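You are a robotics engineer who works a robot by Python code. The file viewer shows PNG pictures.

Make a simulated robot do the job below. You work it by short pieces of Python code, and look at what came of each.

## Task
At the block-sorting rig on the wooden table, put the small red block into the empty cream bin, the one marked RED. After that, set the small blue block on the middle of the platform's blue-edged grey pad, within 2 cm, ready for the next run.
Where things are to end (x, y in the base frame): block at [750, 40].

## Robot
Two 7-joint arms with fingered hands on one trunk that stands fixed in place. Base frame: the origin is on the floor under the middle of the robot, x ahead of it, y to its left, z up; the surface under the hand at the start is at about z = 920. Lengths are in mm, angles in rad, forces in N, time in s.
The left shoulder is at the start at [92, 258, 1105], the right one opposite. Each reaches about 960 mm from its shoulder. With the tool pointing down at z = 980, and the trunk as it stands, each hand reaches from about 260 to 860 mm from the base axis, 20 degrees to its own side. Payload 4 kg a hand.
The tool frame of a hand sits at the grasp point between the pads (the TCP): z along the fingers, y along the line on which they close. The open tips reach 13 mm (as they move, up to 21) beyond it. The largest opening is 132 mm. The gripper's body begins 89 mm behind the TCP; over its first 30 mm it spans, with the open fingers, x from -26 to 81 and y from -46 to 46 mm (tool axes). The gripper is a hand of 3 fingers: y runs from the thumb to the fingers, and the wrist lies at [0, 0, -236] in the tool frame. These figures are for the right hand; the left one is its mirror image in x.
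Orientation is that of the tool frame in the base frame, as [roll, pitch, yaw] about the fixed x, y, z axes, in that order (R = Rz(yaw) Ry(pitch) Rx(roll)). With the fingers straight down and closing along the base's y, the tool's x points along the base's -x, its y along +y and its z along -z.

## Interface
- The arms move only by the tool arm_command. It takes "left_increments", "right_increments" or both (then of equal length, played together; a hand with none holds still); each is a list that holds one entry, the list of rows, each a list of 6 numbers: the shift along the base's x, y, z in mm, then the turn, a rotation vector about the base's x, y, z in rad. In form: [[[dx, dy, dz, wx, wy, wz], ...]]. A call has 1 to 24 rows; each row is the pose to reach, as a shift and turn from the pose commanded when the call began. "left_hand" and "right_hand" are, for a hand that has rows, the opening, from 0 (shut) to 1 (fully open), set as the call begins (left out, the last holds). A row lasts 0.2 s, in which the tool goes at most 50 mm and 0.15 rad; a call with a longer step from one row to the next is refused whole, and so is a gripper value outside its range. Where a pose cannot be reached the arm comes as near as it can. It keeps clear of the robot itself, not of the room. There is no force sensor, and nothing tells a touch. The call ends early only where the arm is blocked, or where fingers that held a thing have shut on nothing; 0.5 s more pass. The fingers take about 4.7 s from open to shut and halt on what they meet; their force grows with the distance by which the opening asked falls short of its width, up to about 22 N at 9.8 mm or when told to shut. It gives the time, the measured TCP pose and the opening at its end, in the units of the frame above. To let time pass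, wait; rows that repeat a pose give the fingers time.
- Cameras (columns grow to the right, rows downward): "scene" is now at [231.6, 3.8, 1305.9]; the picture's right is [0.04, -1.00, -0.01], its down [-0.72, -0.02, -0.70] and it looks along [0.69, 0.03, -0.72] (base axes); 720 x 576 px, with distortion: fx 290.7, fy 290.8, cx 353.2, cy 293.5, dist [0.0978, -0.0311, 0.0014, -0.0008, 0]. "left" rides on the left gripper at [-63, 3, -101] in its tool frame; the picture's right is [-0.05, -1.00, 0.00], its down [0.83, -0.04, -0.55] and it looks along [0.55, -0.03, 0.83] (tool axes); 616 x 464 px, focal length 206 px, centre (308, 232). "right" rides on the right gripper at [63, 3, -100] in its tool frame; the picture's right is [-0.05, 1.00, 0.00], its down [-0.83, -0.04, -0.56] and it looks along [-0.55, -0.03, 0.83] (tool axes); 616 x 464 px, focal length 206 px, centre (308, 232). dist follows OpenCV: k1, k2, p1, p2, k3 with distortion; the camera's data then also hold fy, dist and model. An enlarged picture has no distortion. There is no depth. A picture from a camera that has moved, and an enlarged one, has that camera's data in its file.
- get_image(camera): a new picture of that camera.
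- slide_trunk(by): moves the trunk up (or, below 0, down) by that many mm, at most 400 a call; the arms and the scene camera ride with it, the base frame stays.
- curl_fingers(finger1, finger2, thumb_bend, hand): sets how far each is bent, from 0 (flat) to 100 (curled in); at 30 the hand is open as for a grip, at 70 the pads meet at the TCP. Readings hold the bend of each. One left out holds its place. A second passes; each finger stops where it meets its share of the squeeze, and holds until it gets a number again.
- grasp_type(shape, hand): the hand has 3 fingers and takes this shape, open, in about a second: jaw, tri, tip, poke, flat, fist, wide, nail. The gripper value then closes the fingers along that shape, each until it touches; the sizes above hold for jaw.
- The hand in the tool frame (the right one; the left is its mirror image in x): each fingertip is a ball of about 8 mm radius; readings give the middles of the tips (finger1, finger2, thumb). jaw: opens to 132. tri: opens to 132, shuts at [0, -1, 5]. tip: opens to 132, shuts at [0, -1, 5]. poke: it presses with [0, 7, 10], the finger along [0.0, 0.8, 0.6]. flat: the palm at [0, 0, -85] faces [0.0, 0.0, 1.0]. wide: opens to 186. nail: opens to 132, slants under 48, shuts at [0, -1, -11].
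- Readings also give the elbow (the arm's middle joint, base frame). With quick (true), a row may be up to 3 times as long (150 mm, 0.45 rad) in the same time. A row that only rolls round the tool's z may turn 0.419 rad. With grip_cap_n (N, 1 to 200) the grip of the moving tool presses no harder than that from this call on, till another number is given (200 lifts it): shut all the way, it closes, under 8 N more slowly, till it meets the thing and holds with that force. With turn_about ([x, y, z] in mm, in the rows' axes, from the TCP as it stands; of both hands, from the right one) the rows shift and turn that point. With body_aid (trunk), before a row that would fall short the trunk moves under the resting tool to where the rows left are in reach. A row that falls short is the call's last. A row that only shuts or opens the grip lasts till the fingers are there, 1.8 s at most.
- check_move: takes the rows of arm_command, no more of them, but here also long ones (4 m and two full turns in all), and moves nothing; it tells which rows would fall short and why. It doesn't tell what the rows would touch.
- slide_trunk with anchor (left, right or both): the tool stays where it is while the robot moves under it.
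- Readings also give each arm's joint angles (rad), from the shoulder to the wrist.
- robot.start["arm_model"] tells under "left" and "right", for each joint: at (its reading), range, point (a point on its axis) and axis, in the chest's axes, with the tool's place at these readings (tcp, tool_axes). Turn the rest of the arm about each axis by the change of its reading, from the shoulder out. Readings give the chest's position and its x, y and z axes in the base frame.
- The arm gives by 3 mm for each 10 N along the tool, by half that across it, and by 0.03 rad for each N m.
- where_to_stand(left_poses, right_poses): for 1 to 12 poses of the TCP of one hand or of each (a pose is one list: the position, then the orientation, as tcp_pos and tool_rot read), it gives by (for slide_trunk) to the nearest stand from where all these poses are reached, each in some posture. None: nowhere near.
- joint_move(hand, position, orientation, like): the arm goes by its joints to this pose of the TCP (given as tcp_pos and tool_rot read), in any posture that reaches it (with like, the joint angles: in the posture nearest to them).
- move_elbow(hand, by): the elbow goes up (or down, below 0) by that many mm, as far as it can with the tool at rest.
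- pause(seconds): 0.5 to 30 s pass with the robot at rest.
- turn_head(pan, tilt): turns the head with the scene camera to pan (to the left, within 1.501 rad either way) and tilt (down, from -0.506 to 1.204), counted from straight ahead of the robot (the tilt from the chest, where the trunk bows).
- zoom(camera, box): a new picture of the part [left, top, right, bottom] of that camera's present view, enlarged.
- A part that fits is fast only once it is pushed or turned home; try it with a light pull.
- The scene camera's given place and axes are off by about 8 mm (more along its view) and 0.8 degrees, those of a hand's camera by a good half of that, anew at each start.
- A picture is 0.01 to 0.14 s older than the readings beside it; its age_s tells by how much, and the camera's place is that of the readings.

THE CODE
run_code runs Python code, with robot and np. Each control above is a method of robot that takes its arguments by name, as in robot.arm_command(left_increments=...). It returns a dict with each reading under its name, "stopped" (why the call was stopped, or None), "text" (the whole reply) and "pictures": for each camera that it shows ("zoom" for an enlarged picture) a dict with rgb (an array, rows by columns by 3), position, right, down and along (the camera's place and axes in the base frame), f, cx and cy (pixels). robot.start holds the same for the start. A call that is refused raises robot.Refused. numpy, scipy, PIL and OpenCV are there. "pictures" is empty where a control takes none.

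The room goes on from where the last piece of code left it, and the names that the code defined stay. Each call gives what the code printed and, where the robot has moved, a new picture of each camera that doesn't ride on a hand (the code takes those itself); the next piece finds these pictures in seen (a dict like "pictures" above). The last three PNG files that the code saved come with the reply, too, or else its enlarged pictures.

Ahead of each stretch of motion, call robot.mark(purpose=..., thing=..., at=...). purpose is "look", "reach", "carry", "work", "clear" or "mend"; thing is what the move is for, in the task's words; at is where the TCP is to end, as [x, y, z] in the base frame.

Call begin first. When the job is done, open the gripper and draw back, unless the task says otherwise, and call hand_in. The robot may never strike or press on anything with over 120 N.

Request:
begin()

```text
The code runs in /workdir/runs/start0.
t: 0.0
left_tcp_pos: [541.7, 162.5, 1214.4]
left_tool_rot: [3.141, -0.002, 3.142]
left_grip_width: 132.0
left_shape: jaw
left_bend: [30.0, 30.0, 30.0]
left_fingertips: [[-12.4, 73.6, 4.0], [12.2, 73.5, 5.1], [-0.1, -74.9, 3.6]]
left_joint angles: [2.464, 0.604, -1.606, 1.309, -1.121, 2.011, -0.771]
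left_elbow: [333.3, 424.4, 1279.9]
right_tcp_pos: [535.3, -186.7, 1268.3]
right_tool_rot: [-3.139, -0.001, -3.141]
right_grip_width: 131.7
right_shape: jaw
right_bend: [30.0, 30.0, 30.0]
right_fingertips: [[11.9, 74.5, 4.3], [-11.7, 74.0, 4.8], [-0.5, -75.1, 4.3]]
right_joint angles: [2.705, 0.572, -1.88, 1.201, -0.944, 2.011, 2.225]
right_elbow: [290.3, -419.7, 1333.4]
trunk travel left (down, up): [-149.0, 313.0]
chest position: [58.4, 0.3, 1113.7]
chest axes: [[0.9677, 0.0, -0.2522], [0.0, 1.0, 0.0], [0.2522, 0.0, 0.9677]]
head pan, tilt: [0.038, 0.546]
at 0 s; pictures: scene
```

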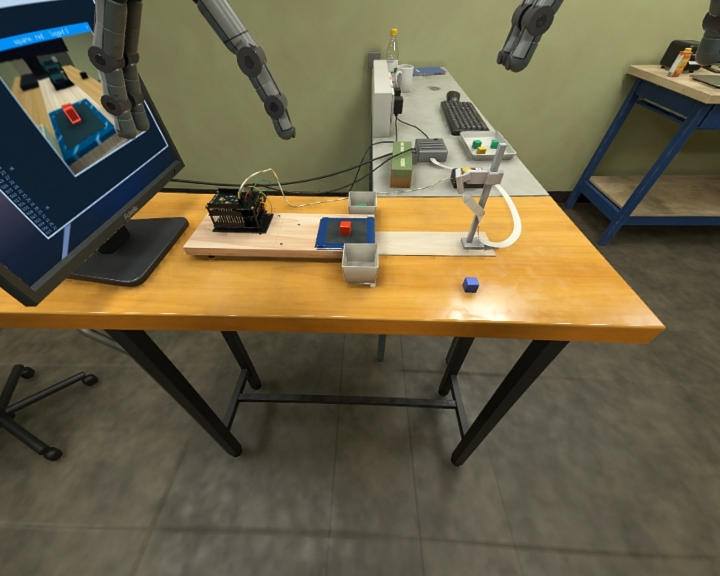

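```python
from PIL import Image
print(robot.start.keys())
print(robot.start['arm_model'])
p=robot.start['pictures']['scene']
print({k:v for k,v in p.items() if k!='rgb'})
z1=robot.zoom(camera='scene',box=[290,180,410,300])
z2=robot.zoom(camera='scene',box=[420,130,560,310])
z3=robot.zoom(camera='scene',box=[160,130,560,330])
for i,z in enumerate([z1,z2,z3]):
    q=z['pictures']['zoom']
    print({k:v for k,v in q.items() if k!='rgb'},q['rgb'].shape)
    Image.fromarray(q['rgb']).save(f'z{i}.png')
```

```text
dict_keys(['stopped', 'text', 't', 'left_tcp_pos', 'left_tool_rot', 'left_grip_width', 'left_shape', 'left_bend', 'left_fingertips', 'left_joint angles', 'left_elbow', 'right_tcp_pos', 'right_tool_rot', 'right_grip_width', 'right_shape', 'right_bend', 'right_fingertips', 'right_joint angles', 'right_elbow', 'trunk travel left (down, up)', 'chest position', 'chest axes', 'head pan, tilt', 'pictures', 'arm_model'])
{'left': {'at': [2.46388, 0.60353, -1.60605, 1.309, -1.1198, 2.01132, -0.77178], 'range': [[-1.15192, 2.96706], [-0.40143, 2.56563], [-2.56563, 2.56563], [0.03491, 2.51327], [-2.86234, 2.86234], [-2.00713, 2.00713], [-3.00197, 3.00197]], 'point': [[34.2, 184.7, -0.1], [34.2, 258.2, -0.1], [86.5, 316.0, 65.5], [220.5, 425.0, 231.9], [292.7, 371.8, 316.5], [374.3, 162.3, 449.8], [388.4, 162.3, 396.7]], 'axis': [[0.0, -1.0, 0.0], [-0.7822, 0.0, 0.6231], [-0.513, -0.5675, -0.644], [0.7692, 0.029, -0.6383], [-0.5007, 0.648, -0.574], [0.6925, 0.6977, 0.1835], [-0.2562, 0.0001, 0.9666]], 'slides': [False, False, False, False, False, False, False], 'tcp': [434.9, 162.2, 221.4], 'tool_axes': [[-0.9666, -0.0003, -0.2562], [-0.0003, 1.0, -0.0002], [0.2562, -0.0001, -0.9666]]}, 'right': {'at': [2.70561, 0.57264, -1.87885, 1.19991, -0.94475, 2.01114, 2.22529], 'range':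 [[-1.15192, 2.96706], [-0.40143, 2.56563], [-2.56563, 2.56563], [0.03491, 2.51327], [-2.86234, 2.86234], [-2.00713, 2.00713], [-3.00197, 3.00197]], 'point': [[34.2, -184.6, -0.1], [34.2, -258.1, -0.1], [70.0, -313.4, 77.7], [168.9, -416.9, 270.1], [243.3, -376.5, 359.6], [353.2, -185.5, 500.4], [367.3, -185.5, 447.2]], 'axis': [[0.0, -1.0, 0.0], [0.9086, 0.0, -0.4177], [0.351, -0.5419, 0.7636], [-0.7972, 0.2549, 0.5473], [0.585, 0.55, 0.596], [-0.5879, 0.7938, -0.1555], [0.256, 0.0002, -0.9667]], 'slides': [False, False, False, False, False, False, False], 'tcp': [413.7, -185.4, 271.9], 'tool_axes': [[-0.9667, 0.0007, -0.256], [0.0007, 1.0, 0.0004], [0.256, 0.0002, -0.9667]]}}
{'position': array([ 231.6,    3.8, 1305.9]), 'right': array([ 0.0375, -0.9992, -0.0098]), 'down': array([-0.7182, -0.0201, -0.6956]), 'along': array([ 0.6948,  0.0331, -0.7184]), 'f': 290.7, 'cx': 353.2, 'cy': 293.5, 'fy': 290.8, 'dist': array([ 0.0978, -0.0311,  0.0014, -0.0008,  0.    ]), 'model': 'radial', 'age_s': 0.043}
{'position': array([ 231.6,    3.8, 1305.9]), 'right': array([ 0.0375, -0.9992, -0.0098]), 'down': array([-0.7182, -0.0201, -0.6956]), 'along': array([ 0.6948,  0.0331, -0.7184]), 'f': 1418.2, 'cx': 375.2, 'cy': 546.8, 'age_s': 0.043} (579, 720, 3)
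{'position': array([ 231.6,    3.8, 1305.9]), 'right': array([ 0.0375, -0.9992, -0.0098]), 'down': array([-0.7182, -0.0201, -0.6956]), 'along': array([ 0.6948,  0.0331, -0.7184]), 'f': 958.5, 'cx': -75.8, 'cy': 524.4, 'age_s': 0.043} (579, 720, 3)
{'position': array([ 231.6,    3.8, 1305.9]), 'right': array([ 0.0375, -0.9992, -0.0098]), 'down': array([-0.7182, -0.0201, -0.6956]), 'along': array([ 0.6948,  0.0331, -0.7184]), 'f': 543.3, 'cx': 347.8, 'cy': 404.3, 'age_s': 0.043} (579, 720, 3)
at 0 s; pictures: z0.png, z1.png, z2.png
```

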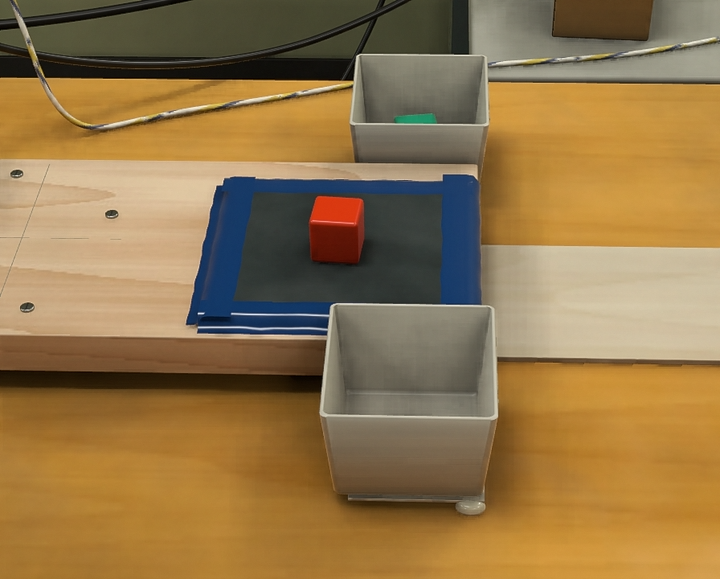

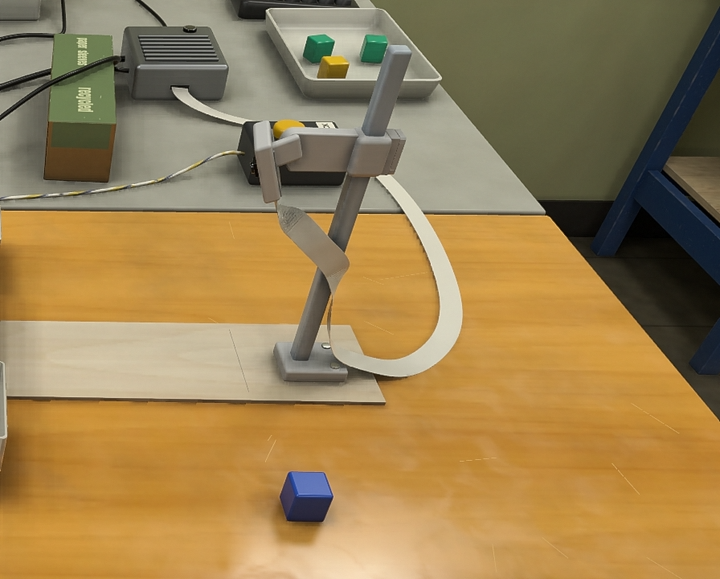

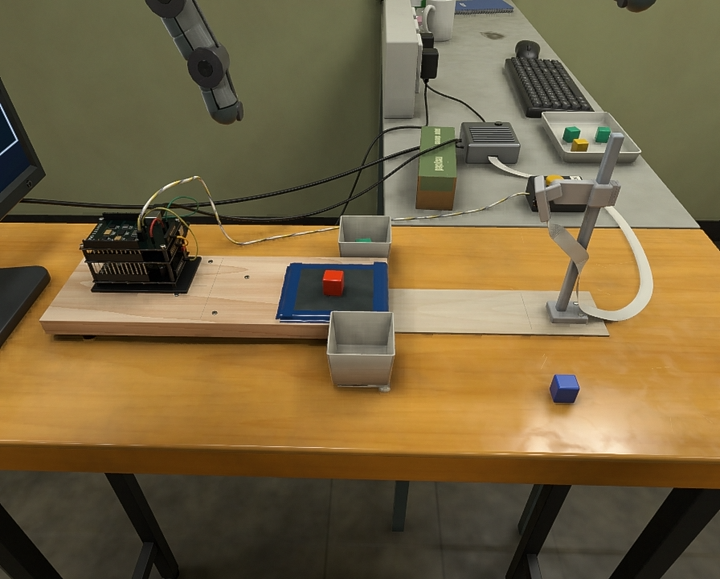

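```python
Z=[z['pictures']['zoom'] for z in (z1,z2,z3)]
L0=robot.get_image(camera='left')['pictures']['left']
R0=robot.get_image(camera='right')['pictures']['right']
for n,q in (('L0',L0),('R0',R0)):
    print({k:v for k,v in q.items() if k!='rgb'},q['rgb'].shape)
    Image.fromarray(q['rgb']).resize((1232,928),Image.LANCZOS).save(n+'.png')
def ray(p,u,v):
    d=np.array(p['along'])+(u-p['cx'])/p['f']*np.array(p['right'])+(v-p['cy'])/p.get('fy',p['f'])*np.array(p['down'])
    return np.array(p['position']),d/np.linalg.norm(d)
def onz(p,u,v,z):
    o,d=ray(p,u,v); return o+d*(z-o[2])/d[2]
def proj(p,X):
    d=np.array(X,float)-p['position']; z=d@p['along']
    return np.array([p['cx']+p['f']*(d@p['right'])/z,p['cy']+p.get('fy',p['f'])*(d@p['down'])/z])
def tri(*obs):
    A=np.zeros((3,3));b=np.zeros(3);rs=[]
    for p,u,v in obs:
        o,d=ray(p,u,v);M=np.eye(3)-np.outer(d,d);A+=M;b+=M@o;rs.append((o,M))
    X=np.linalg.solve(A,b);return X.round(1),[round(float(np.linalg.norm(M@(X-o))),1) for o,M in rs]
print('blue',onz(Z[1],287,521,920),onz(Z[1],324,522,920))
for z in (920,940,950):print('pad',onz(Z[0],342,249,z), 'red',onz(Z[0],311,262,z),onz(Z[0],359,264,z))
```

```text
{'position': array([ 604.7,  165.3, 1315.1]), 'right': array([ 5.260e-02, -9.986e-01,  8.000e-04]), 'down': array([-0.8316, -0.0433,  0.5537]), 'along': array([-0.5529, -0.0298, -0.8327]), 'f': 205.9, 'cx': 308.0, 'cy': 232.0, 'age_s': 0.045} (464, 616, 3)
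{'position': array([ 471.8, -182. , 1369. ]), 'right': array([0.0531, 0.9986, 0.0026]), 'down': array([ 0.8309, -0.0456,  0.5545]), 'along': array([ 0.5539, -0.0272, -0.8322]), 'f': 205.9, 'cx': 308.0, 'cy': 232.0, 'age_s': 0.041} (464, 616, 3)
blue [ 613.15631389 -181.22064075  920.        ] [ 612.94572811 -201.600102    920.        ]
pad [801.39443731  44.75177163 920.        ] red [790.3823058   58.76790714 920.        ] [789.28746491  36.10717803 920.        ]
pad [771.86375903  42.62936833 940.        ] red [761.42235214  55.91909102 940.        ] [760.38425346  34.4327972  940.        ]
pad [757.0984199   41.56816668 950.        ] red [746.94237531  54.49468296 950.        ] [745.93264773  33.59560679 950.        ]
at 0 s; pictures: L0.png, R0.png
```

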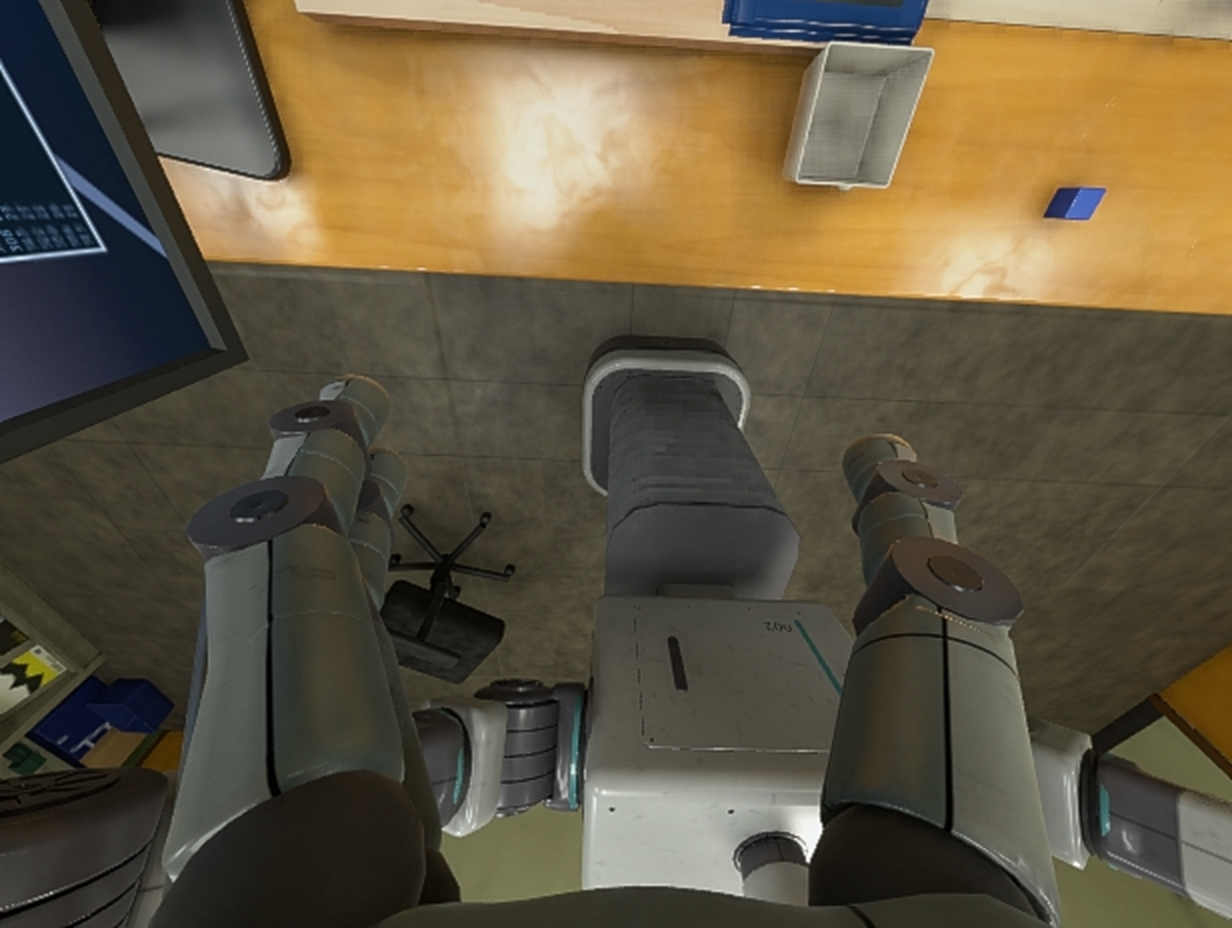

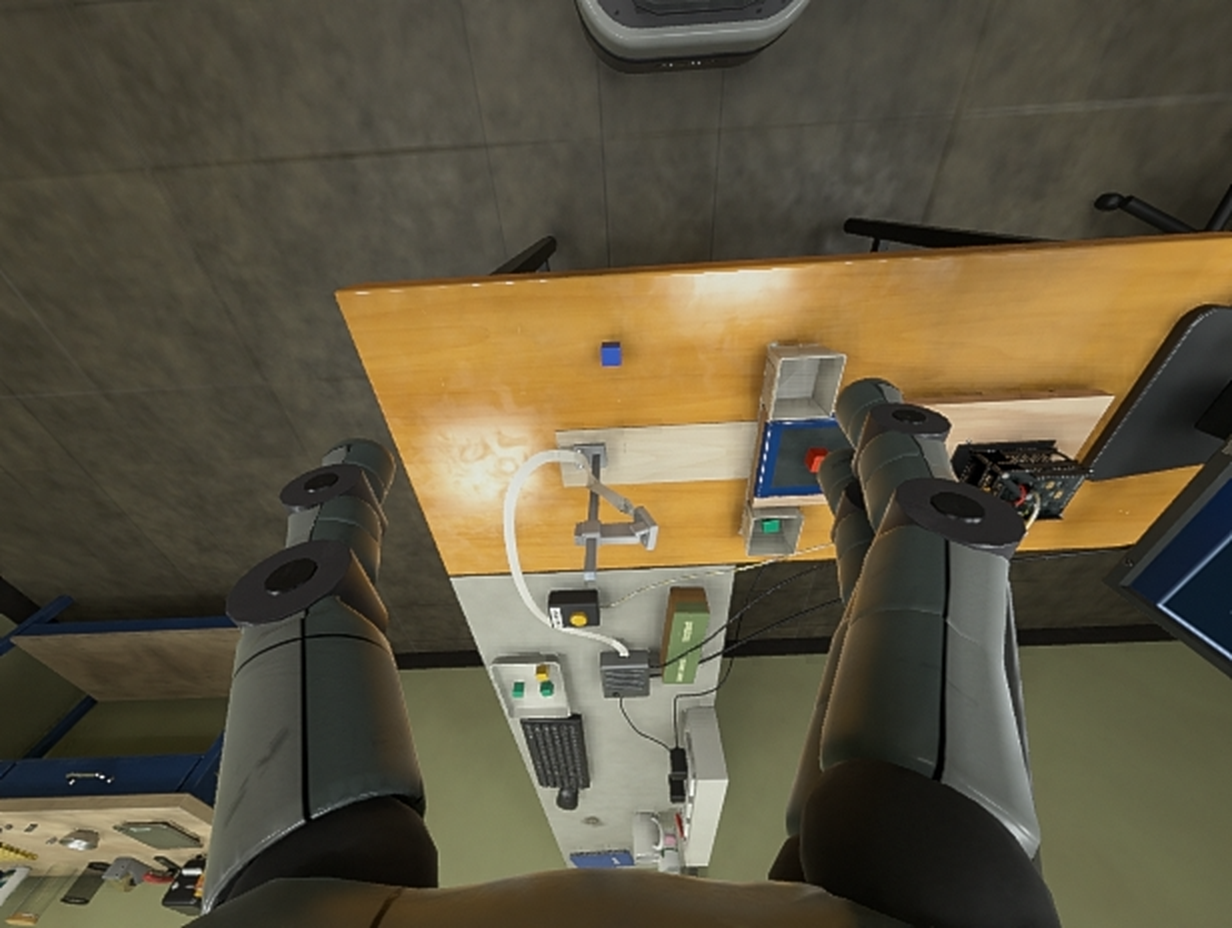

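```python
def zm(cam,box,name):
    q=robot.zoom(camera=cam,box=box)['pictures']['zoom']
    Image.fromarray(q['rgb']).save(name+'.png'); print(name,q['rgb'].shape,q['f'],q['cx'],q['cy']); return q
Ra=zm('right',[345,160,465,290],'Ra')
Rb=zm('right',[265,155,345,215],'Rb')
La=zm('left',[370,0,570,130],'La')
```

```text
Ra (464, 616, 3) 734.9 -38.2 257.0
Rb (464, 616, 3) 1585.5 331.1 593.9
La (464, 616, 3) 634.2 -191.0 714.6
at 0 s; pictures: Ra.png, Rb.png, La.png
```

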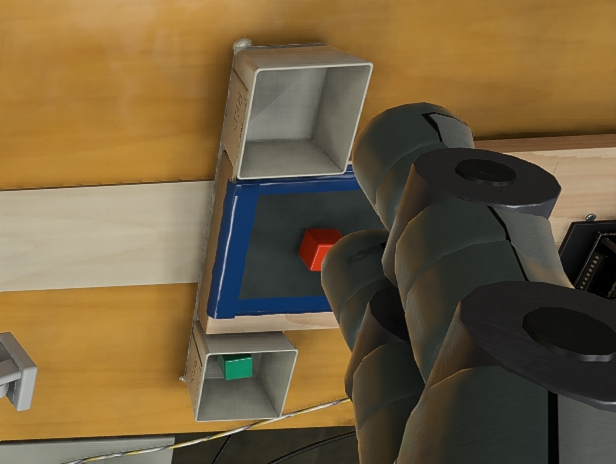

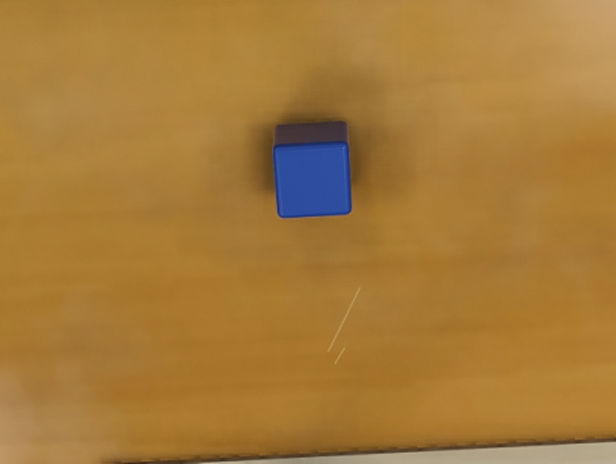

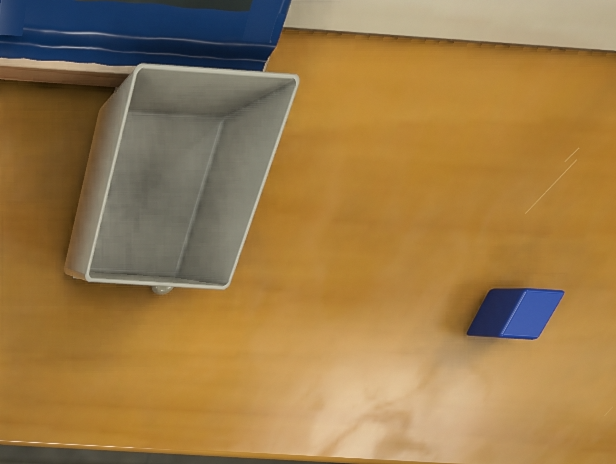

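```python
Rc=zm('right',[372,168,432,213],'Rc')
Rd=zm('right',[388,215,428,245],'Rd')
Sa=zm('scene',[322,210,372,250],'Sa')
S0=Z[0];S1=Z[1]
print('bin near-left',tri((S0,320,415),(La,86,282),(Ra,373,63)))
print('bin near-right',tri((S0,498,418),(La,229,289),(Ra,256,68)))
print('bin far-right',tri((S0,494,306),(La,299,75),(Ra,236,179)))
print('bin far-left',tri((S0,331,303),(La,137,64),(Ra,346,173)))
print('blue top near-left',tri((S1,296,497),(La,502,336),(Rb,348,142)))
print('blue top near-right',tri((S1,334,497),(La,537,339),(Rb,274,146)))
print('blue top far-right',tri((S1,325,472),(La,565,291),(Rb,278,218)))
print('blue top far-left',tri((S1,288,471),(La,527,289),(Rb,352,213)))
print('blue bottom near-left',tri((S1,287,521),(La,467,335),(Rb,346,121)))
print('far bin',tri((S0,350,124),(Ra,297,350)),tri((S0,489,125),(Ra,209,353)))
print('pad inner far right',tri((S0,442,195),(Ra,239,298)))
print('pad inner near right',tri((S0,441,303),(Ra,259,194),(La,250,11)))
print('stand top',tri((S1,399,48),(R0,295,288.5)))
print('stand cam',tri((S1,262,123),(R0,326,273)))
```

```text
Rc (464, 616, 3) 2114.0 -657.1 658.1
Rd (464, 616, 3) 3170.9 -1232.0 262.8
Sa (579, 720, 3) 4199.3 449.0 1201.0
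bin near-left (array([617.8,  40.6, 972.6]), [1.3, 2.8, 2.7])
bin near-right (array([617.9, -23.7, 972.7]), [1.6, 1.9, 2.2])
bin far-right (array([687.8, -23.5, 970.4]), [1.4, 2.2, 2.2])
bin far-left (array([686.8,  41.2, 971.6]), [0.8, 1.9, 1.6])
blue top near-left (array([ 606.5, -181.2,  945.8]), [3.2, 1.8, 2.5])
blue top near-right (array([ 606.5, -201. ,  945.5]), [2.8, 1.8, 2.7])
blue top far-right (array([ 626.7, -201.4,  945. ]), [2.8, 1.9, 2.8])
blue top far-left (array([ 626.2, -181. ,  946. ]), [2.9, 1.7, 2.6])
blue bottom near-left (array([ 606.4, -181.3,  926.7]), [3.1, 2.0, 2.9])
far bin (array([832.5,  41.2, 967.6]), [0.3, 0.3]) (array([829.2, -23. , 970.1]), [0.2, 0.2])
pad inner far right (array([793. ,  -2.2, 955. ]), [0.3, 0.3])
pad inner near right (array([706.8,  -2.6, 957.7]), [1.1, 1.6, 1.7])
stand top (array([ 757.7, -219.1, 1119.9]), [0.8, 0.8])
stand cam (array([ 764.4, -160.9, 1078. ]), [0.7, 0.7])
at 0 s; pictures: Rc.png, Rd.png, Sa.png
```

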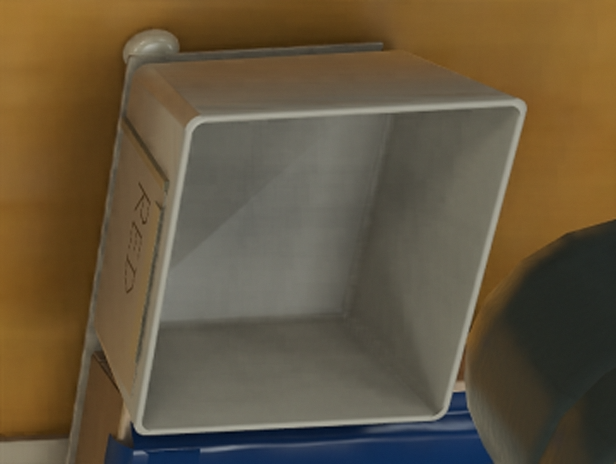

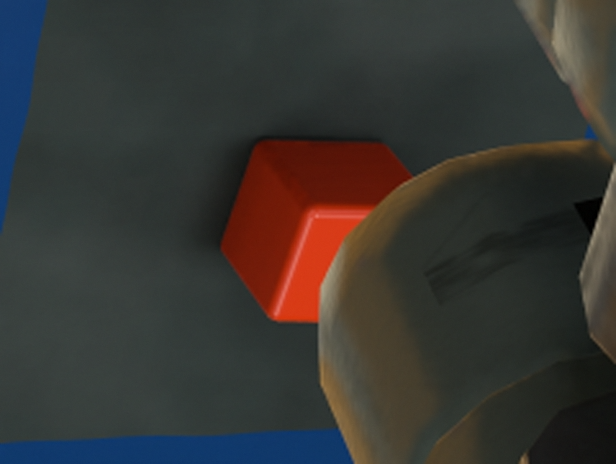

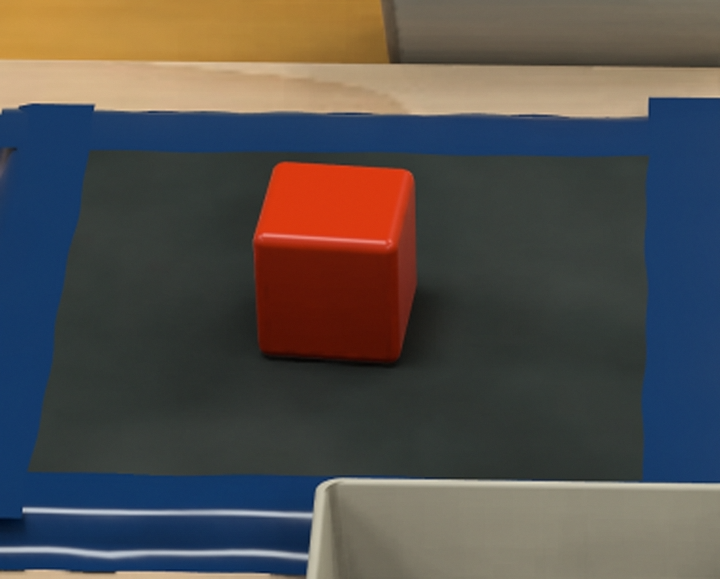

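```python
print('red top near-right',tri((Sa,395,246),(Rd,311,207)))
print('red top far-right',tri((Sa,415,169),(Rd,272,322)))
print('red bot near-right',tri((Sa,400,365),(Rd,257,139)))
print('red bot far-right',tri((Sa,418,284),(Rd,220,245)))
for n,(u,v) in dict(nl=(252,240),nr=(395,246),fr=(415,169),fl=(274,161)).items(): print(n,onz(Sa,u,v,975).round(1))
for n,(u,v) in dict(nl=(29,471),nr=(641,480),fr=(648,156),fl=(91,151)).items(): print('pad',n,onz(Sa,u,v,955).round(1))
print('table edge corner', tri((Z[1],545,214),(R0,225.5,288.5)))
print('scratch', tri((Z[1],276,434),(La,579,147),(Rb,346,345)))
print('bin foot',tri((S0,471,506),(La,162,289),(Rc,152,43)))
from scipy.spatial.transform import Rotation as Rot
r0=robot.start
for yaw in (0,0.8,1.57):
    for tgt in ([748,43,967],[652,8,985],[616,-191,935]):
        d=np.array(tgt)-r0['right_tcp_pos']
        c=robot.check_move(right_increments=[[[*d,0,0,yaw]]])
        print(yaw,tgt,c['text'])
```

```text
red top near-right (array([736.3,  33.3, 975.9]), [0.4, 0.4])
red top far-right (array([756.7,  31.6, 975.8]), [0.1, 0.1])
red bot near-right (array([736.6,  33.1, 956. ]), [0.2, 0.2])
red bot far-right (array([755.5,  31.1, 956.9]), [0.5, 0.5])
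nl [739.4  53.9 975. ]
nr [738.3  33.6 975. ]
fr [758.1  31.7 975. ]
fl [759.8  52.1 975. ]
pad nl [711.6  84.1 955. ]
pad nr [711.5  -1.5 955. ]
pad fr [794.4  -2.1 955. ]
pad fl [793.9  83.4 955. ]
table edge corner (array([ 984.3, -477.6,  910.5]), [0.7, 0.7])
scratch (array([ 678.1, -187.1,  926.9]), [1.2, 1.3, 2.2])
bin foot (array([618.4, -15.6, 927.3]), [1.9, 2.9, 2.8])
0 [748, 43, 967] right hand would fall short: row 1 (row 1: joint 4 at its end (1 is at the shoulder); short by 22.0 mm and 0.0 rad; another posture of the arm reaches the last pose; with body_aid the robot looks for a place from which the rows are in reach)
right fingertips at the last pose, as now bent (base frame): [[733.0, 118.0, 963.0], [757.0, 118.0, 963.0], [745.0, -31.0, 964.0]]
0 [652, 8, 985] every row is in reach
right fingertips at the last pose, as now bent (base frame): [[637.0, 83.0, 981.0], [661.0, 83.0, 981.0], [649.0, -66.0, 982.0]]
0 [616, -191, 935] every row is in reach
right fingertips at the last pose, as now bent (base frame): [[601.0, -116.0, 931.0], [625.0, -116.0, 931.0], [613.0, -265.0, 932.0]]
0.8 [748, 43, 967] right hand would fall short: row 1 (row 1: joint 4 at its end (1 is at the shoulder); short by 22.0 mm and 0.035 rad; another posture of the arm reaches the last pose; with body_aid the robot looks for a place from which the rows are in reach)
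right fingertips at the last pose, as now bent (base frame): [[684.0, 87.0, 963.0], [701.0, 104.0, 963.0], [799.0, -8.0, 964.0]]
0.8 [652, 8, 985] every row is in reach
right fingertips at the last pose, as now bent (base frame): [[588.0, 52.0, 981.0], [605.0, 69.0, 981.0], [703.0, -43.0, 982.0]]
0.8 [616, -191, 935] every row is in reach
right fingertips at the last pose, as now bent (base frame): [[552.0, -147.0, 931.0], [569.0, -130.0, 931.0], [667.0, -242.0, 932.0]]
1.57 [748, 43, 967] right hand would fall short: row 1 (row 1: joint 4 at its end (1 is at the shoulder); short by 20.0 mm and 0.07 rad; another posture of the arm reaches the last pose; with body_aid the robot looks for a place from which the rows are in reach)
right fingertips at the last pose, as now bent (base frame): [[671.0, 32.0, 963.0], [671.0, 56.0, 963.0], [820.0, 44.0, 964.0]]
1.57 [652, 8, 985] every row is in reach
right fingertips at the last pose, as now bent (base frame): [[575.0, -3.0, 981.0], [575.0, 21.0, 981.0], [724.0, 9.0, 982.0]]
1.57 [616, -191, 935] every row is in reach
right fingertips at the last pose, as now bent (base frame): [[539.0, -202.0, 931.0], [539.0, -178.0, 931.0], [688.0, -190.0, 932.0]]
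at 0 s; pictures: scene
```

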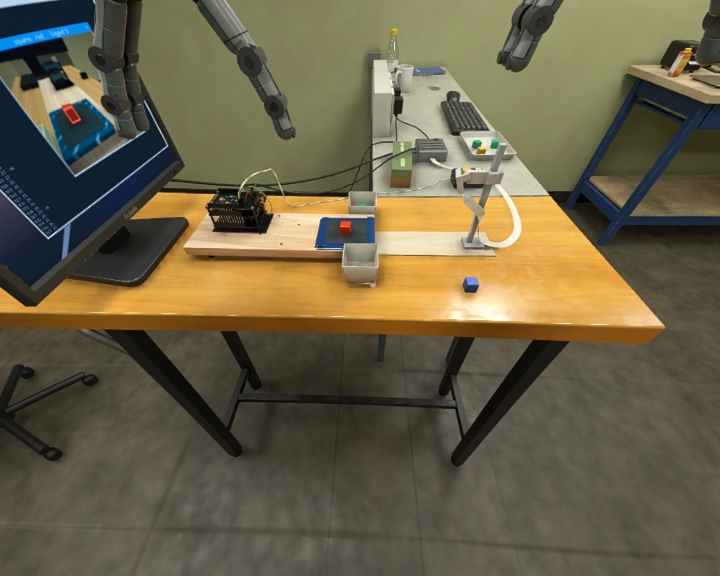

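```python
def Rtool(yaw=0,tilt=0):
    # tilt>0: fingertips lean ahead (wrist nearer to the robot)
    return Rot.from_euler('z',yaw)*Rot.from_euler('y',-tilt)*Rot.from_euler('xyz',[np.pi,0,np.pi])
def eul(R): return list(R.as_euler('xyz'))
for tilt in (0,0.1,0.17,0.25):
    poses=[[748,43,977,*eul(Rtool(-0.08,tilt))],[748,43,1040,*eul(Rtool(-0.08,tilt))],[652,8,985,*eul(Rtool(0,tilt))],[616,-191,945,*eul(Rtool(0,tilt))]]
    print(tilt,robot.where_to_stand(right_poses=poses)['text'])
    Rs=Rot.from_euler('xyz',r0['right_tool_rot'])
    rows=[[*(np.array(p[:3])-r0['right_tcp_pos']),*(Rot.from_euler('xyz',p[3:])*Rs.inv()).as_rotvec()] for p in (poses[1],poses[0],poses[1],poses[2],poses[3])]
    print(robot.check_move(right_increments=[rows])['text'])
print('ribbon',tri((S1,345,262),(R0,310,252)),tri((S1,400,368),(R0,275,228)),tri((S1,280,208),(R0,321,257)))
```

```text
0 by: None
right hand would fall short: row 1, 2, 3 (row 1: joint 3, 4 at its end (1 is at the shoulder); short by 38.0 mm and 0.0 rad; another posture of the arm reaches the last pose; with body_aid the robot looks for a place from which the rows are in reach)
right fingertips at the last pose, as now bent (base frame): [[601.0, -116.0, 942.0], [625.0, -116.0, 942.0], [613.0, -265.0, 942.0]]
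0.1 by: None
right hand would fall short: row 1, 3 (row 1: joint 4 at its end (1 is at the shoulder); short by 8.0 mm and 0.0 rad; another posture of the arm reaches the last pose; with body_aid the robot looks for a place from which the rows are in reach)
right fingertips at the last pose, as now bent (base frame): [[602.0, -116.0, 940.0], [626.0, -116.0, 943.0], [614.0, -265.0, 942.0]]
0.17 by: None
every row is in reach
right fingertips at the last pose, as now bent (base frame): [[602.0, -116.0, 940.0], [626.0, -116.0, 944.0], [614.0, -265.0, 942.0]]
0.25 by: -100.0
every row is in reach
right fingertips at the last pose, as now bent (base frame): [[603.0, -116.0, 939.0], [626.0, -116.0, 945.0], [614.0, -265.0, 942.0]]
ribbon (array([ 739.3, -203.6, 1021.6]), [17.3, 17.3]) (array([ 747.9, -280.5,  927.7]), [1.3, 1.3]) (array([ 750.6, -173. , 1039.6]), [5.4, 5.4])
at 0 s; pictures: scene
```

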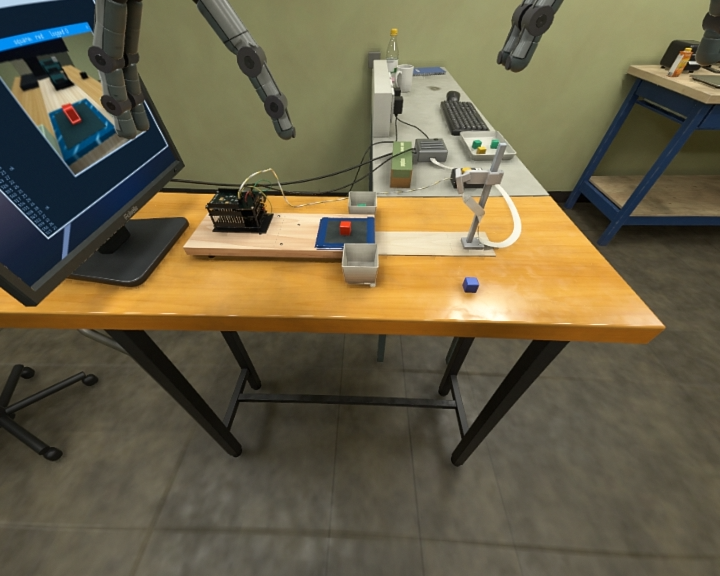

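```python
for tilt in (0,0.17,0.25):
    for nm,p in dict(red=[748,43,977],above=[748,43,1030],bin=[652,8,985],blue=[616,-191,945]).items():
        print(tilt,nm,'R',robot.where_to_stand(right_poses=[[*p,*eul(Rtool(-0.04,tilt))]])['text'],'L',robot.where_to_stand(left_poses=[[*p,*eul(Rtool(-0.04,tilt))]])['text'])
Ls=Rot.from_euler('xyz',r0['left_tool_rot'])
for tilt in (0,0.1):
    poses=[[748,43,1040,*eul(Rtool(-0.08,tilt))],[748,43,977,*eul(Rtool(-0.08,tilt))],[652,8,985,*eul(Rtool(0,tilt))]]
    rows=[[*(np.array(p[:3])-r0['left_tcp_pos']),*(Rot.from_euler('xyz',p[3:])*Ls.inv()).as_rotvec()] for p in poses]
    print(robot.check_move(left_increments=[rows])['text'])
```

```text
0 red R by: None L by: -100.0
0 above R by: None L by: None
0 bin R by: -100.0 L by: -100.0
0 blue R by: 0.0 L by: None
0.17 red R by: -100.0 L by: -100.0
0.17 above R by: None L by: 0.0
0.17 bin R by: -100.0 L by: -100.0
0.17 blue R by: 0.0 L by: 0.0
0.25 red R by: -100.0 L by: -100.0
0.25 above R by: 0.0 L by: 0.0
0.25 bin R by: 0.0 L by: 0.0
0.25 blue R by: 0.0 L by: 0.0
every row is in reach
left fingertips at the last pose, as now bent (base frame): [[662.0, 82.0, 981.0], [638.0, 82.0, 981.0], [650.0, -67.0, 982.0]]
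every row is in reach
left fingertips at the last pose, as now bent (base frame): [[663.0, 82.0, 982.0], [639.0, 82.0, 980.0], [651.0, -67.0, 982.0]]
at 0 s; pictures: scene
```

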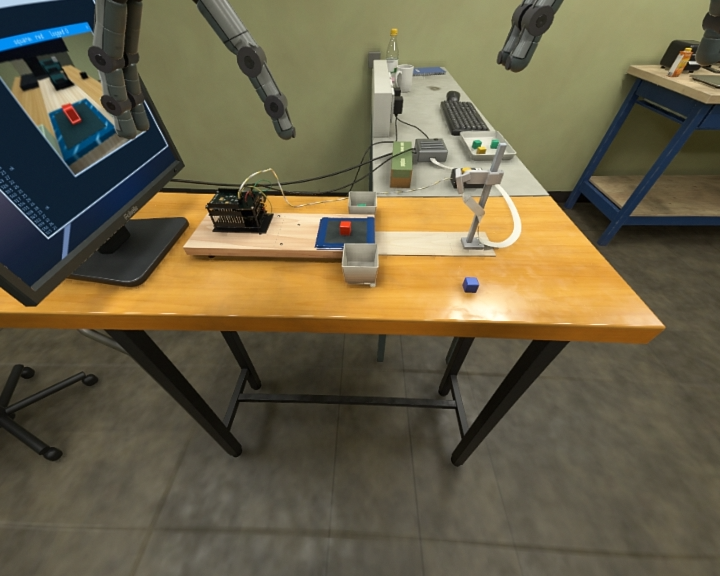

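```python
from scipy.special import comb
cmdP=np.array(r0['right_tcp_pos'],float); cmdR=Rot.from_euler('xyz',r0['right_tool_rot'])
def bez(P,t):
    P=np.array(P,float);n=len(P)-1
    return sum(comb(n,i)*((1-t)**(n-i)*t**i)[:,None]*P[i] for i in range(n+1))
def plan(ctrl,R,n):
    C=bez([cmdP,*ctrl],np.linspace(0,1,400)); s=np.r_[0,np.cumsum(np.linalg.norm(np.diff(C,axis=0),axis=1))]
    u=np.arange(1,n+1)/n; e=0.5-0.5*np.cos(np.pi*u)
    pts=np.c_[[np.interp(e*s[-1],s,C[:,k]) for k in range(3)]].T if s[-1]>1e-6 else np.tile(C[-1],(n,1))
    w=(R*cmdR.inv()).as_rotvec()
    return pts,[[float(x) for x in (*(p-cmdP),*(w*k))] for p,k in zip(pts,e)]
def show(r):
    for k in ('stopped','t','right_tcp_pos','right_tool_rot','right_grip_width','right_bend','right_fingertips','right_joint angles','right_elbow','chest position','left_tcp_pos'): print(k,r.get(k))
    R=Rot.from_euler('xyz',r['right_tool_rot']); print('tips base',(R.apply(r['right_fingertips'])+r['right_tcp_pos']).round(1).tolist())
def go(ctrl,R,n,**kw):
    global cmdP,cmdR,last
    pts,rows=plan(ctrl,R,n)
    c=robot.check_move(right_increments=[rows])['text']
    if 'every row is in reach' not in c: print(c); raise RuntimeError('not in reach')
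    last=robot.arm_command(right_increments=[rows],**kw)
    cmdP=pts[-1].copy();cmdR=R; show(last); return last
TILT=0.2
Rred=Rtool(-0.08,TILT)
robot.mark(purpose='reach',thing='small red block',at=[746,43,978])
r=go([[700,20,1140],[741,43,1020]],Rred,17,right_hand=42/132)
print(r['text'])
R1=robot.get_image(camera='right')['pictures']['right']; Image.fromarray(R1['rgb']).resize((1232,928),Image.LANCZOS).save('R1.png')
```

```text
stopped None
t 4.6
right_tcp_pos [738.0, 44.8, 1022.3]
right_tool_rot [-3.14, 0.197, 3.062]
right_grip_width 42.6
right_bend [58.0, 58.0, 57.0]
right_fingertips [[12.3, 29.2, 5.4], [-11.8, 29.5, 5.1], [-0.7, -31.1, 3.3]]
right_joint angles [2.21, -0.08, -1.988, 0.609, -1.121, 1.497, 2.281]
right_elbow [406.7, -204.7, 1222.1]
chest position [59.3, 1.3, 1113.6]
left_tcp_pos [541.1, 163.3, 1214.8]
tips base [[729.4, 74.8, 1014.6], [752.9, 73.2, 1019.6], [736.8, 13.7, 1019.2]]
t: 4.6
left_tcp_pos: [541.1, 163.3, 1214.8]
left_tool_rot: [-3.14, -0.002, 3.142]
left_grip_width: 132.0
left_shape: jaw
left_bend: [30.0, 30.0, 30.0]
left_fingertips: [[-12.4, 73.6, 4.0], [12.2, 73.5, 5.1], [-0.1, -74.9, 3.6]]
left_joint angles: [2.464, 0.604, -1.606, 1.311, -1.119, 2.012, -0.77]
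left_elbow: [329.5, 426.5, 1282.2]
right_tcp_pos: [738.0, 44.8, 1022.3]
right_tool_rot: [-3.14, 0.197, 3.062]
right_grip_width: 42.6
right_shape: jaw
right_bend: [58.0, 58.0, 57.0]
right_fingertips: [[12.3, 29.2, 5.4], [-11.8, 29.5, 5.1], [-0.7, -31.1, 3.3]]
right_joint angles: [2.21, -0.08, -1.988, 0.609, -1.121, 1.497, 2.281]
right_elbow: [406.7, -204.7, 1222.1]
right joints allow a turn about the tool's z of: [0.698, -5.236]
trunk travel left (down, up): [-149.0, 313.0]
chest position: [59.3, 1.3, 1113.6]
chest axes: [[0.9675, -0.0003, -0.2528], [0.0, 1.0, -0.001], [0.2528, 0.001, 0.9675]]
head pan, tilt: [0.038, 0.546]
at 5 s; pictures: scene, R1.png
```

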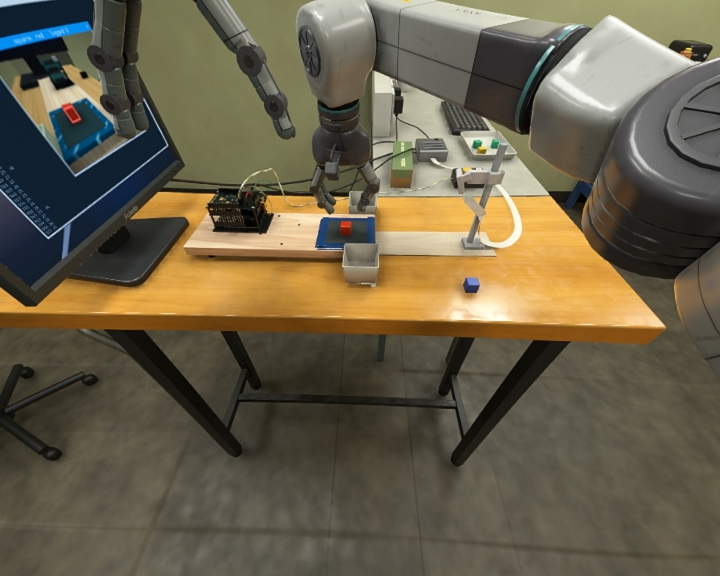

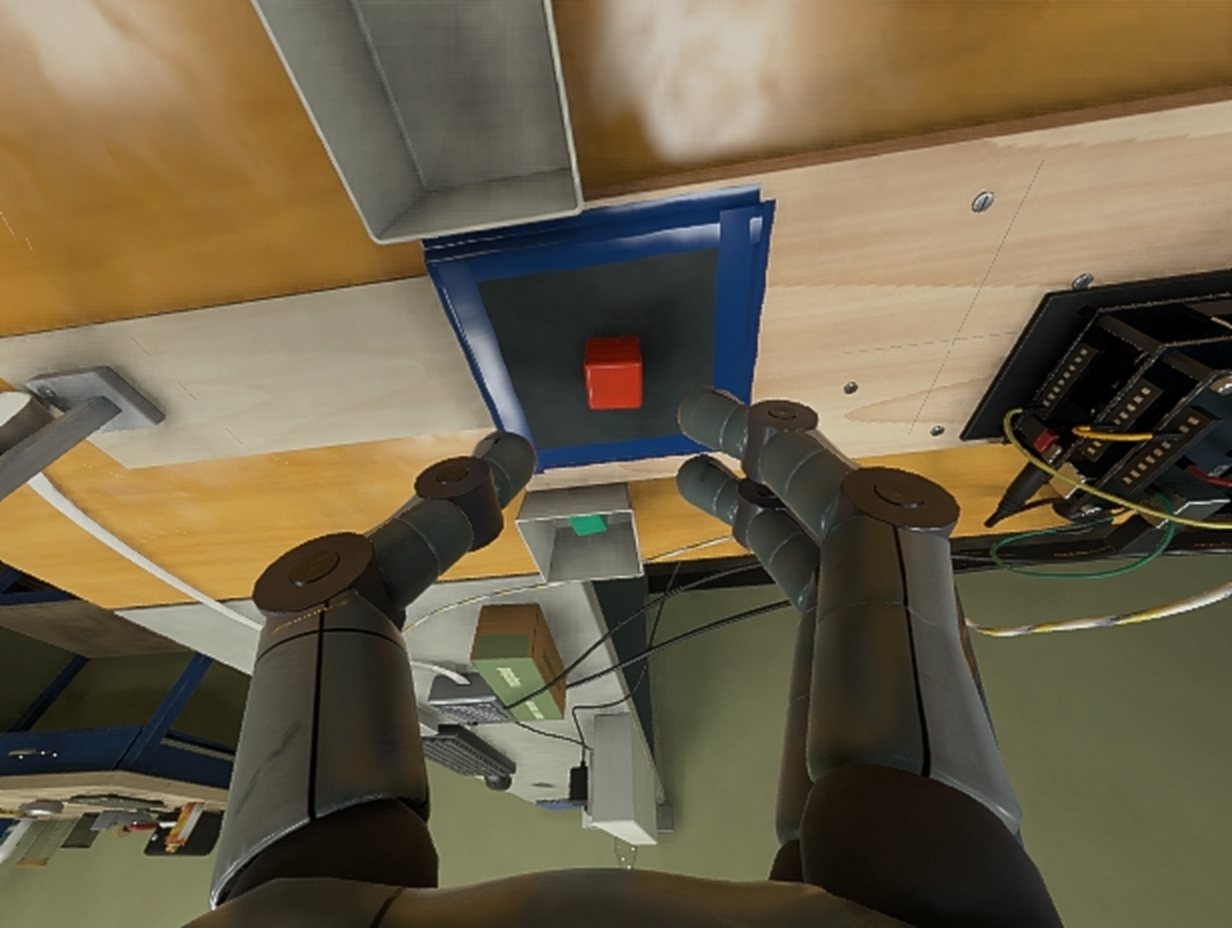

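```python
Re=zm('right',[225,110,385,230],'Re')
Rf=zm('right',[230,160,390,280],'Rf')
Sb=zm('scene',[300,165,400,245],'Sb')
print(Re['position'],Sb['position'])
def tipsb(r):
    R=Rot.from_euler('xyz',r['right_tool_rot']); return R.apply(r['right_fingertips'])+r['right_tcp_pos']
for t in tipsb(last): print(proj(Rf,t).round(1),proj(Sb,t).round(1))
for X in ([736.3,33.3,975.9],[756.7,31.6,975.8],[736.6,33.1,956]): print(proj(Re,X).round(1),proj(Sb,X).round(1))
```

```text
Re (464, 616, 3) 792.7 319.6 470.7
Rf (464, 616, 3) 792.7 300.3 278.2
Sb (579, 720, 3) 2102.9 382.5 921.0
[ 657.    55.1 1108.6] [ 232.4    5.2 1305.7]
[492.6 157.4] [199.9 330.9]
[482.7 294.1] [212.9 268.9]
[ 97.1 259. ] [431.5 302.9]
[254.  282.7] [360.  443.7]
[264.4 367.9] [369.2 404.1]
[258.  232.8] [361.9 502.7]
at 5 s; pictures: Re.png, Rf.png, Sb.png
```

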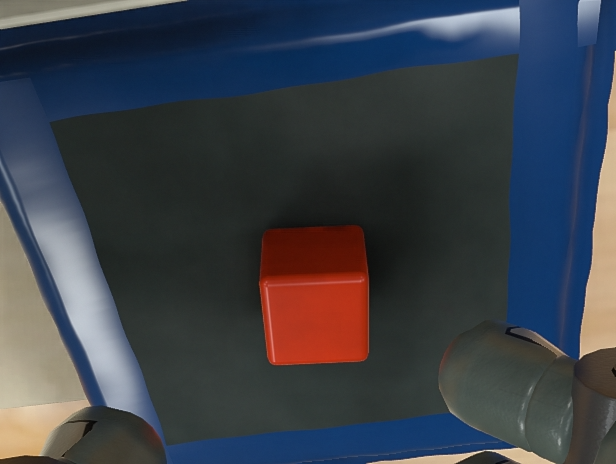

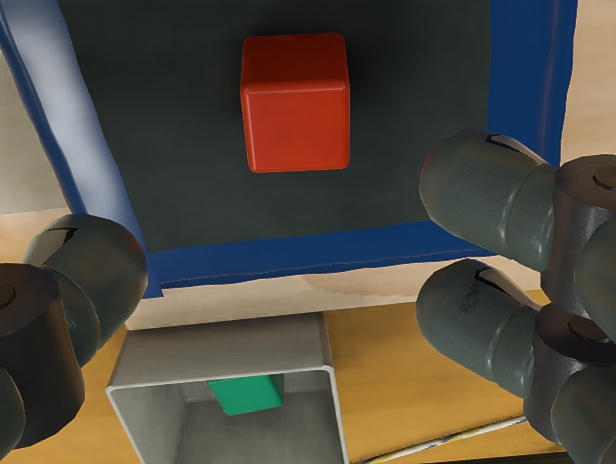

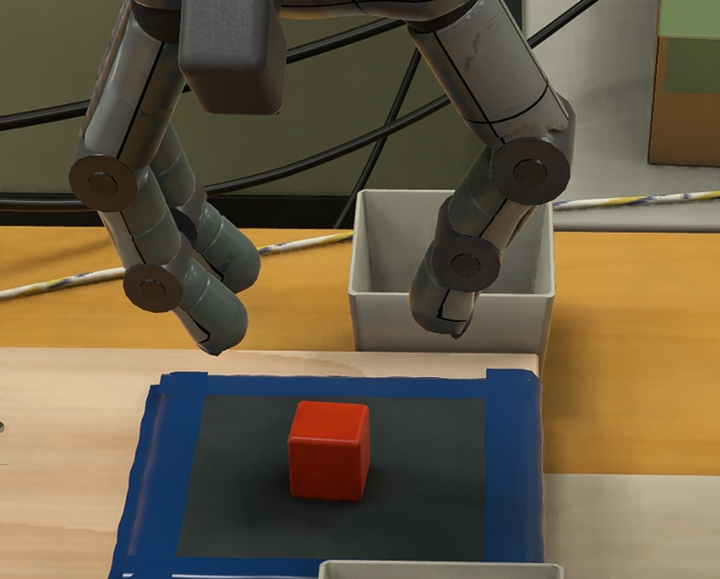

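```python
from scipy.optimize import least_squares
OBS={
'bin_nl':[('s',S0,320,415),('l',La,86,282),('r',Ra,373,63)],
'bin_nr':[('s',S0,498,418),('l',La,229,289),('r',Ra,256,68)],
'bin_fr':[('s',S0,494,306),('l',La,299,75),('r',Ra,236,179),('r',R1,188,122.5)],
'bin_fl':[('s',S0,331,303),('l',La,137,64),('r',Ra,346,173),('r',R1,291.5,107)],
'b_tnl':[('s',S1,296,497),('l',La,502,336),('r',Rb,348,142)],
'b_tnr':[('s',S1,334,497),('l',La,537,339),('r',Rb,274,146)],
'b_tfr':[('s',S1,325,472),('l',La,565,291),('r',Rb,278,218)],
'b_tfl':[('s',S1,288,471),('l',La,527,289),('r',Rb,352,213)],
'b_bnl':[('s',S1,287,521),('l',La,467,335),('r',Rb,346,121)],
'scr':[('s',S1,276,434),('l',La,579,147),('r',Rb,335,364)],
'foot':[('s',S0,471,506),('l',La,162,289),('r',Rc,152,43)],
'fb_nl':[('s',S0,350,124),('r',Ra,297,350),('r',Rf,334,366)],
'fb_nr':[('s',S0,489,125),('r',Ra,209,353),('r',Rf,106,387)],
'fb_fl':[('s',S0,356,55),('r',Ra,282,418),('r',R1,321.5,288)],
'fb_fr':[('s',S0,487,56),('r',Ra,196,420),('r',R1,273,291.5)],
'pad_fr':[('s',Sa,648,156),('r',Ra,239,298),('r',Re,167,445)],
'pad_nr':[('s',Sa,641,480),('r',Ra,259,194),('l',La,250,11),('r',Re,50,122)],
'pad_nl':[('s',Sa,29,471),('r',Re,519,54)],
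'r_tnr':[('s',Sa,395,246),('r',Rd,311,207),('r',Re,260,278)],
'r_tfr':[('s',Sa,415,169),('r',Rd,272,322),('r',Re,269,365)],
'r_tnl':[('s',Sa,252,240),('r',Re,369,272)],
'r_tfl':[('s',Sa,274,161),('r',Re,369,361)],
'r_bnr':[('s',Sa,400,365),('r',Rd,257,139),('r',Re,263,229)],
'r_bnl':[('s',Sa,260,357),('r',Re,363,224)],
}
T1=tipsb(last); Rl=Rot.from_euler('xyz',last['right_tool_rot'])
TIPS=[(T1[0],-1,[('r',Rf,471,180),('s',Sb,217,322)]),(T1[1],-1,[('r',Rf,463,306),('s',Sb,232,263)]),(T1[2],1,[('r',Rf,96,265),('s',Sb,441,303)])]
CI=dict(s=0,r=1,l=2)
def corr(p,e):
    A=np.array([p['right'],p['down'],p['along']]).T; B=A@Rot.from_rotvec(e[3:]).as_matrix()
    q={k:v for k,v in p.items() if k!='rgb'}; q['position']=p['position']+A@e[:3]; q['right'],q['down'],q['along']=B.T; return q
def rr(p,e,u,v,X):
    o,d=ray(corr(p,e),u,v); return np.cross(d,X-o)
def BA():
    names=list(OBS); X0=np.array([tri(*[(p,u,v) for c,p,u,v in OBS[n]])[0] for n in names])
    def res(x):
        E=x[:18].reshape(3,6); X=x[19:].reshape(-1,3); out=[]
        out+=list(E[0]/[4,4,7,.009,.009,.009]); out+=list(E[1]/[2.5,2.5,4,.005,.005,.005]); out+=list(E[2]/[2.5,2.5,4,.005,.005,.005]); out.append(x[18]/2)
        for n,P in zip(names,X):
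            for c,p,u,v in OBS[n]: out+=list(rr(p,E[CI[c]],u,v,P)/0.7)
        for P,sg,ob in TIPS:
            for c,p,u,v in ob: out+=list(rr(p,E[CI[c]],u,v,P+sg*x[18]*Rl.apply([0,1,0]))/1.2)
        return np.array(out)
    s=least_squares(res,np.r_[np.zeros(19),X0.ravel()],loss='soft_l1',x_scale=np.r_[np.tile([1,1,1,.002,.002,.002],3),np.ones(1+X0.size)])
    E=s.x[:18].reshape(3,6); X=dict(zip(names,s.x[19:].reshape(-1,3)))
    sd=np.sqrt(np.diag(np.linalg.inv(s.jac.T@s.jac)))[19:].reshape(-1,3)
    print(E.round(4),s.x[18],s.cost)
    for n,d in zip(names,sd): print(n,X[n].round(1),d.round(1))
    return E,X
np.set_printoptions(suppress=True)
E,X=BA()
```

```text
[[  1.305    3.7058 -10.8866  -0.0007  -0.0065  -0.0051]
 [  1.1495  -1.8485  -2.2798   0.0014   0.0044   0.0003]
 [ -1.606   -1.2709   0.7844   0.0024  -0.0019   0.0005]] 0.750361030911999 14.530410341984876
bin_nl [616.8  43.8 970.7] [1.8 0.9 1.8]
bin_nr [616.9 -21.1 970.7] [1.8 0.9 1.7]
bin_fr [686.7 -20.7 969.4] [1.8 0.8 1.7]
bin_fl [686.   44.6 970.6] [1.9 0.7 1.8]
b_tnl [ 605.6 -180.3  942.8] [1.9 1.  2.3]
b_tnr [ 605.6 -200.4  942.7] [1.9 1.  2.2]
b_tfr [ 625.9 -200.6  942.4] [1.9 1.  2.2]
b_tfl [ 625.4 -180.   943.4] [1.9 1.  2.1]
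b_bnl [ 605.5 -180.4  923.7] [1.9 1.  2.2]
scr [ 680.8 -187.8  922.9] [2.  1.1 2.3]
foot [617.4 -12.9 924.6] [1.9 0.9 1.9]
fb_nl [829.6  45.4 968. ] [2.3 0.8 1.9]
fb_nr [826.  -19.4 970.9] [2.1 0.8 1.7]
fb_fl [895.4  45.7 970.4] [2.6 0.9 1.9]
fb_fr [894.7 -19.5 970.2] [2.2 0.8 1.7]
pad_fr [789.1   1.  956.7] [2.1 0.8 1.8]
pad_nr [706.    0.8 956.5] [1.9 0.8 1.7]
pad_nl [705.9  87.8 956.1] [2.1 0.8 2.1]
r_tnr [732.7  36.8 976.5] [2.  0.7 1.8]
r_tfr [753.1  35.  976.6] [2.  0.7 1.8]
r_tnl [734.1  57.4 976.3] [2.4 0.8 2.2]
r_tfl [755.   55.7 976.2] [2.7 0.7 2.4]
r_bnr [733.1  36.6 956.4] [2.  0.7 1.9]
r_bnl [735.   57.2 955.8] [2.3 0.8 2.2]
at 5 s; pictures: none, as the robot has not moved
```

```python
cmdP=np.array(last['right_tcp_pos'],float)
robot.mark(purpose='reach',thing='small red block',at=[743.3,46.7,973.5])
r=go([[743.3,46.7,973.5]],Rred,5,right_hand=36/132)
Rg=zm('right',[230,160,390,280],'Rg')
Sc=zm('scene',[315,200,380,252],'Sc')
```

```text
stopped None
t 6.1
right_tcp_pos [742.5, 45.7, 971.0]
right_tool_rot [-3.14, 0.195, 3.06]
right_grip_width 35.5
right_bend [59.0, 59.0, 60.0]
right_fingertips [[11.5, 26.3, 5.3], [-12.5, 25.8, 4.5], [0.0, -26.9, 5.1]]
right_joint angles [2.147, -0.073, -2.005, 0.642, -1.15, 1.424, 2.306]
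right_elbow [416.2, -202.7, 1198.6]
chest position [59.5, 1.4, 1113.6]
left_tcp_pos [541.2, 163.6, 1214.7]
tips base [[734.4, 72.7, 963.5], [757.7, 70.3, 969.0], [741.3, 18.8, 966.0]]
Rg (464, 616, 3) 792.7 300.3 278.2
Sc (579, 720, 3) 3231.8 422.9 1033.9
at 6 s; pictures: scene, Rg.png, Sc.png
```

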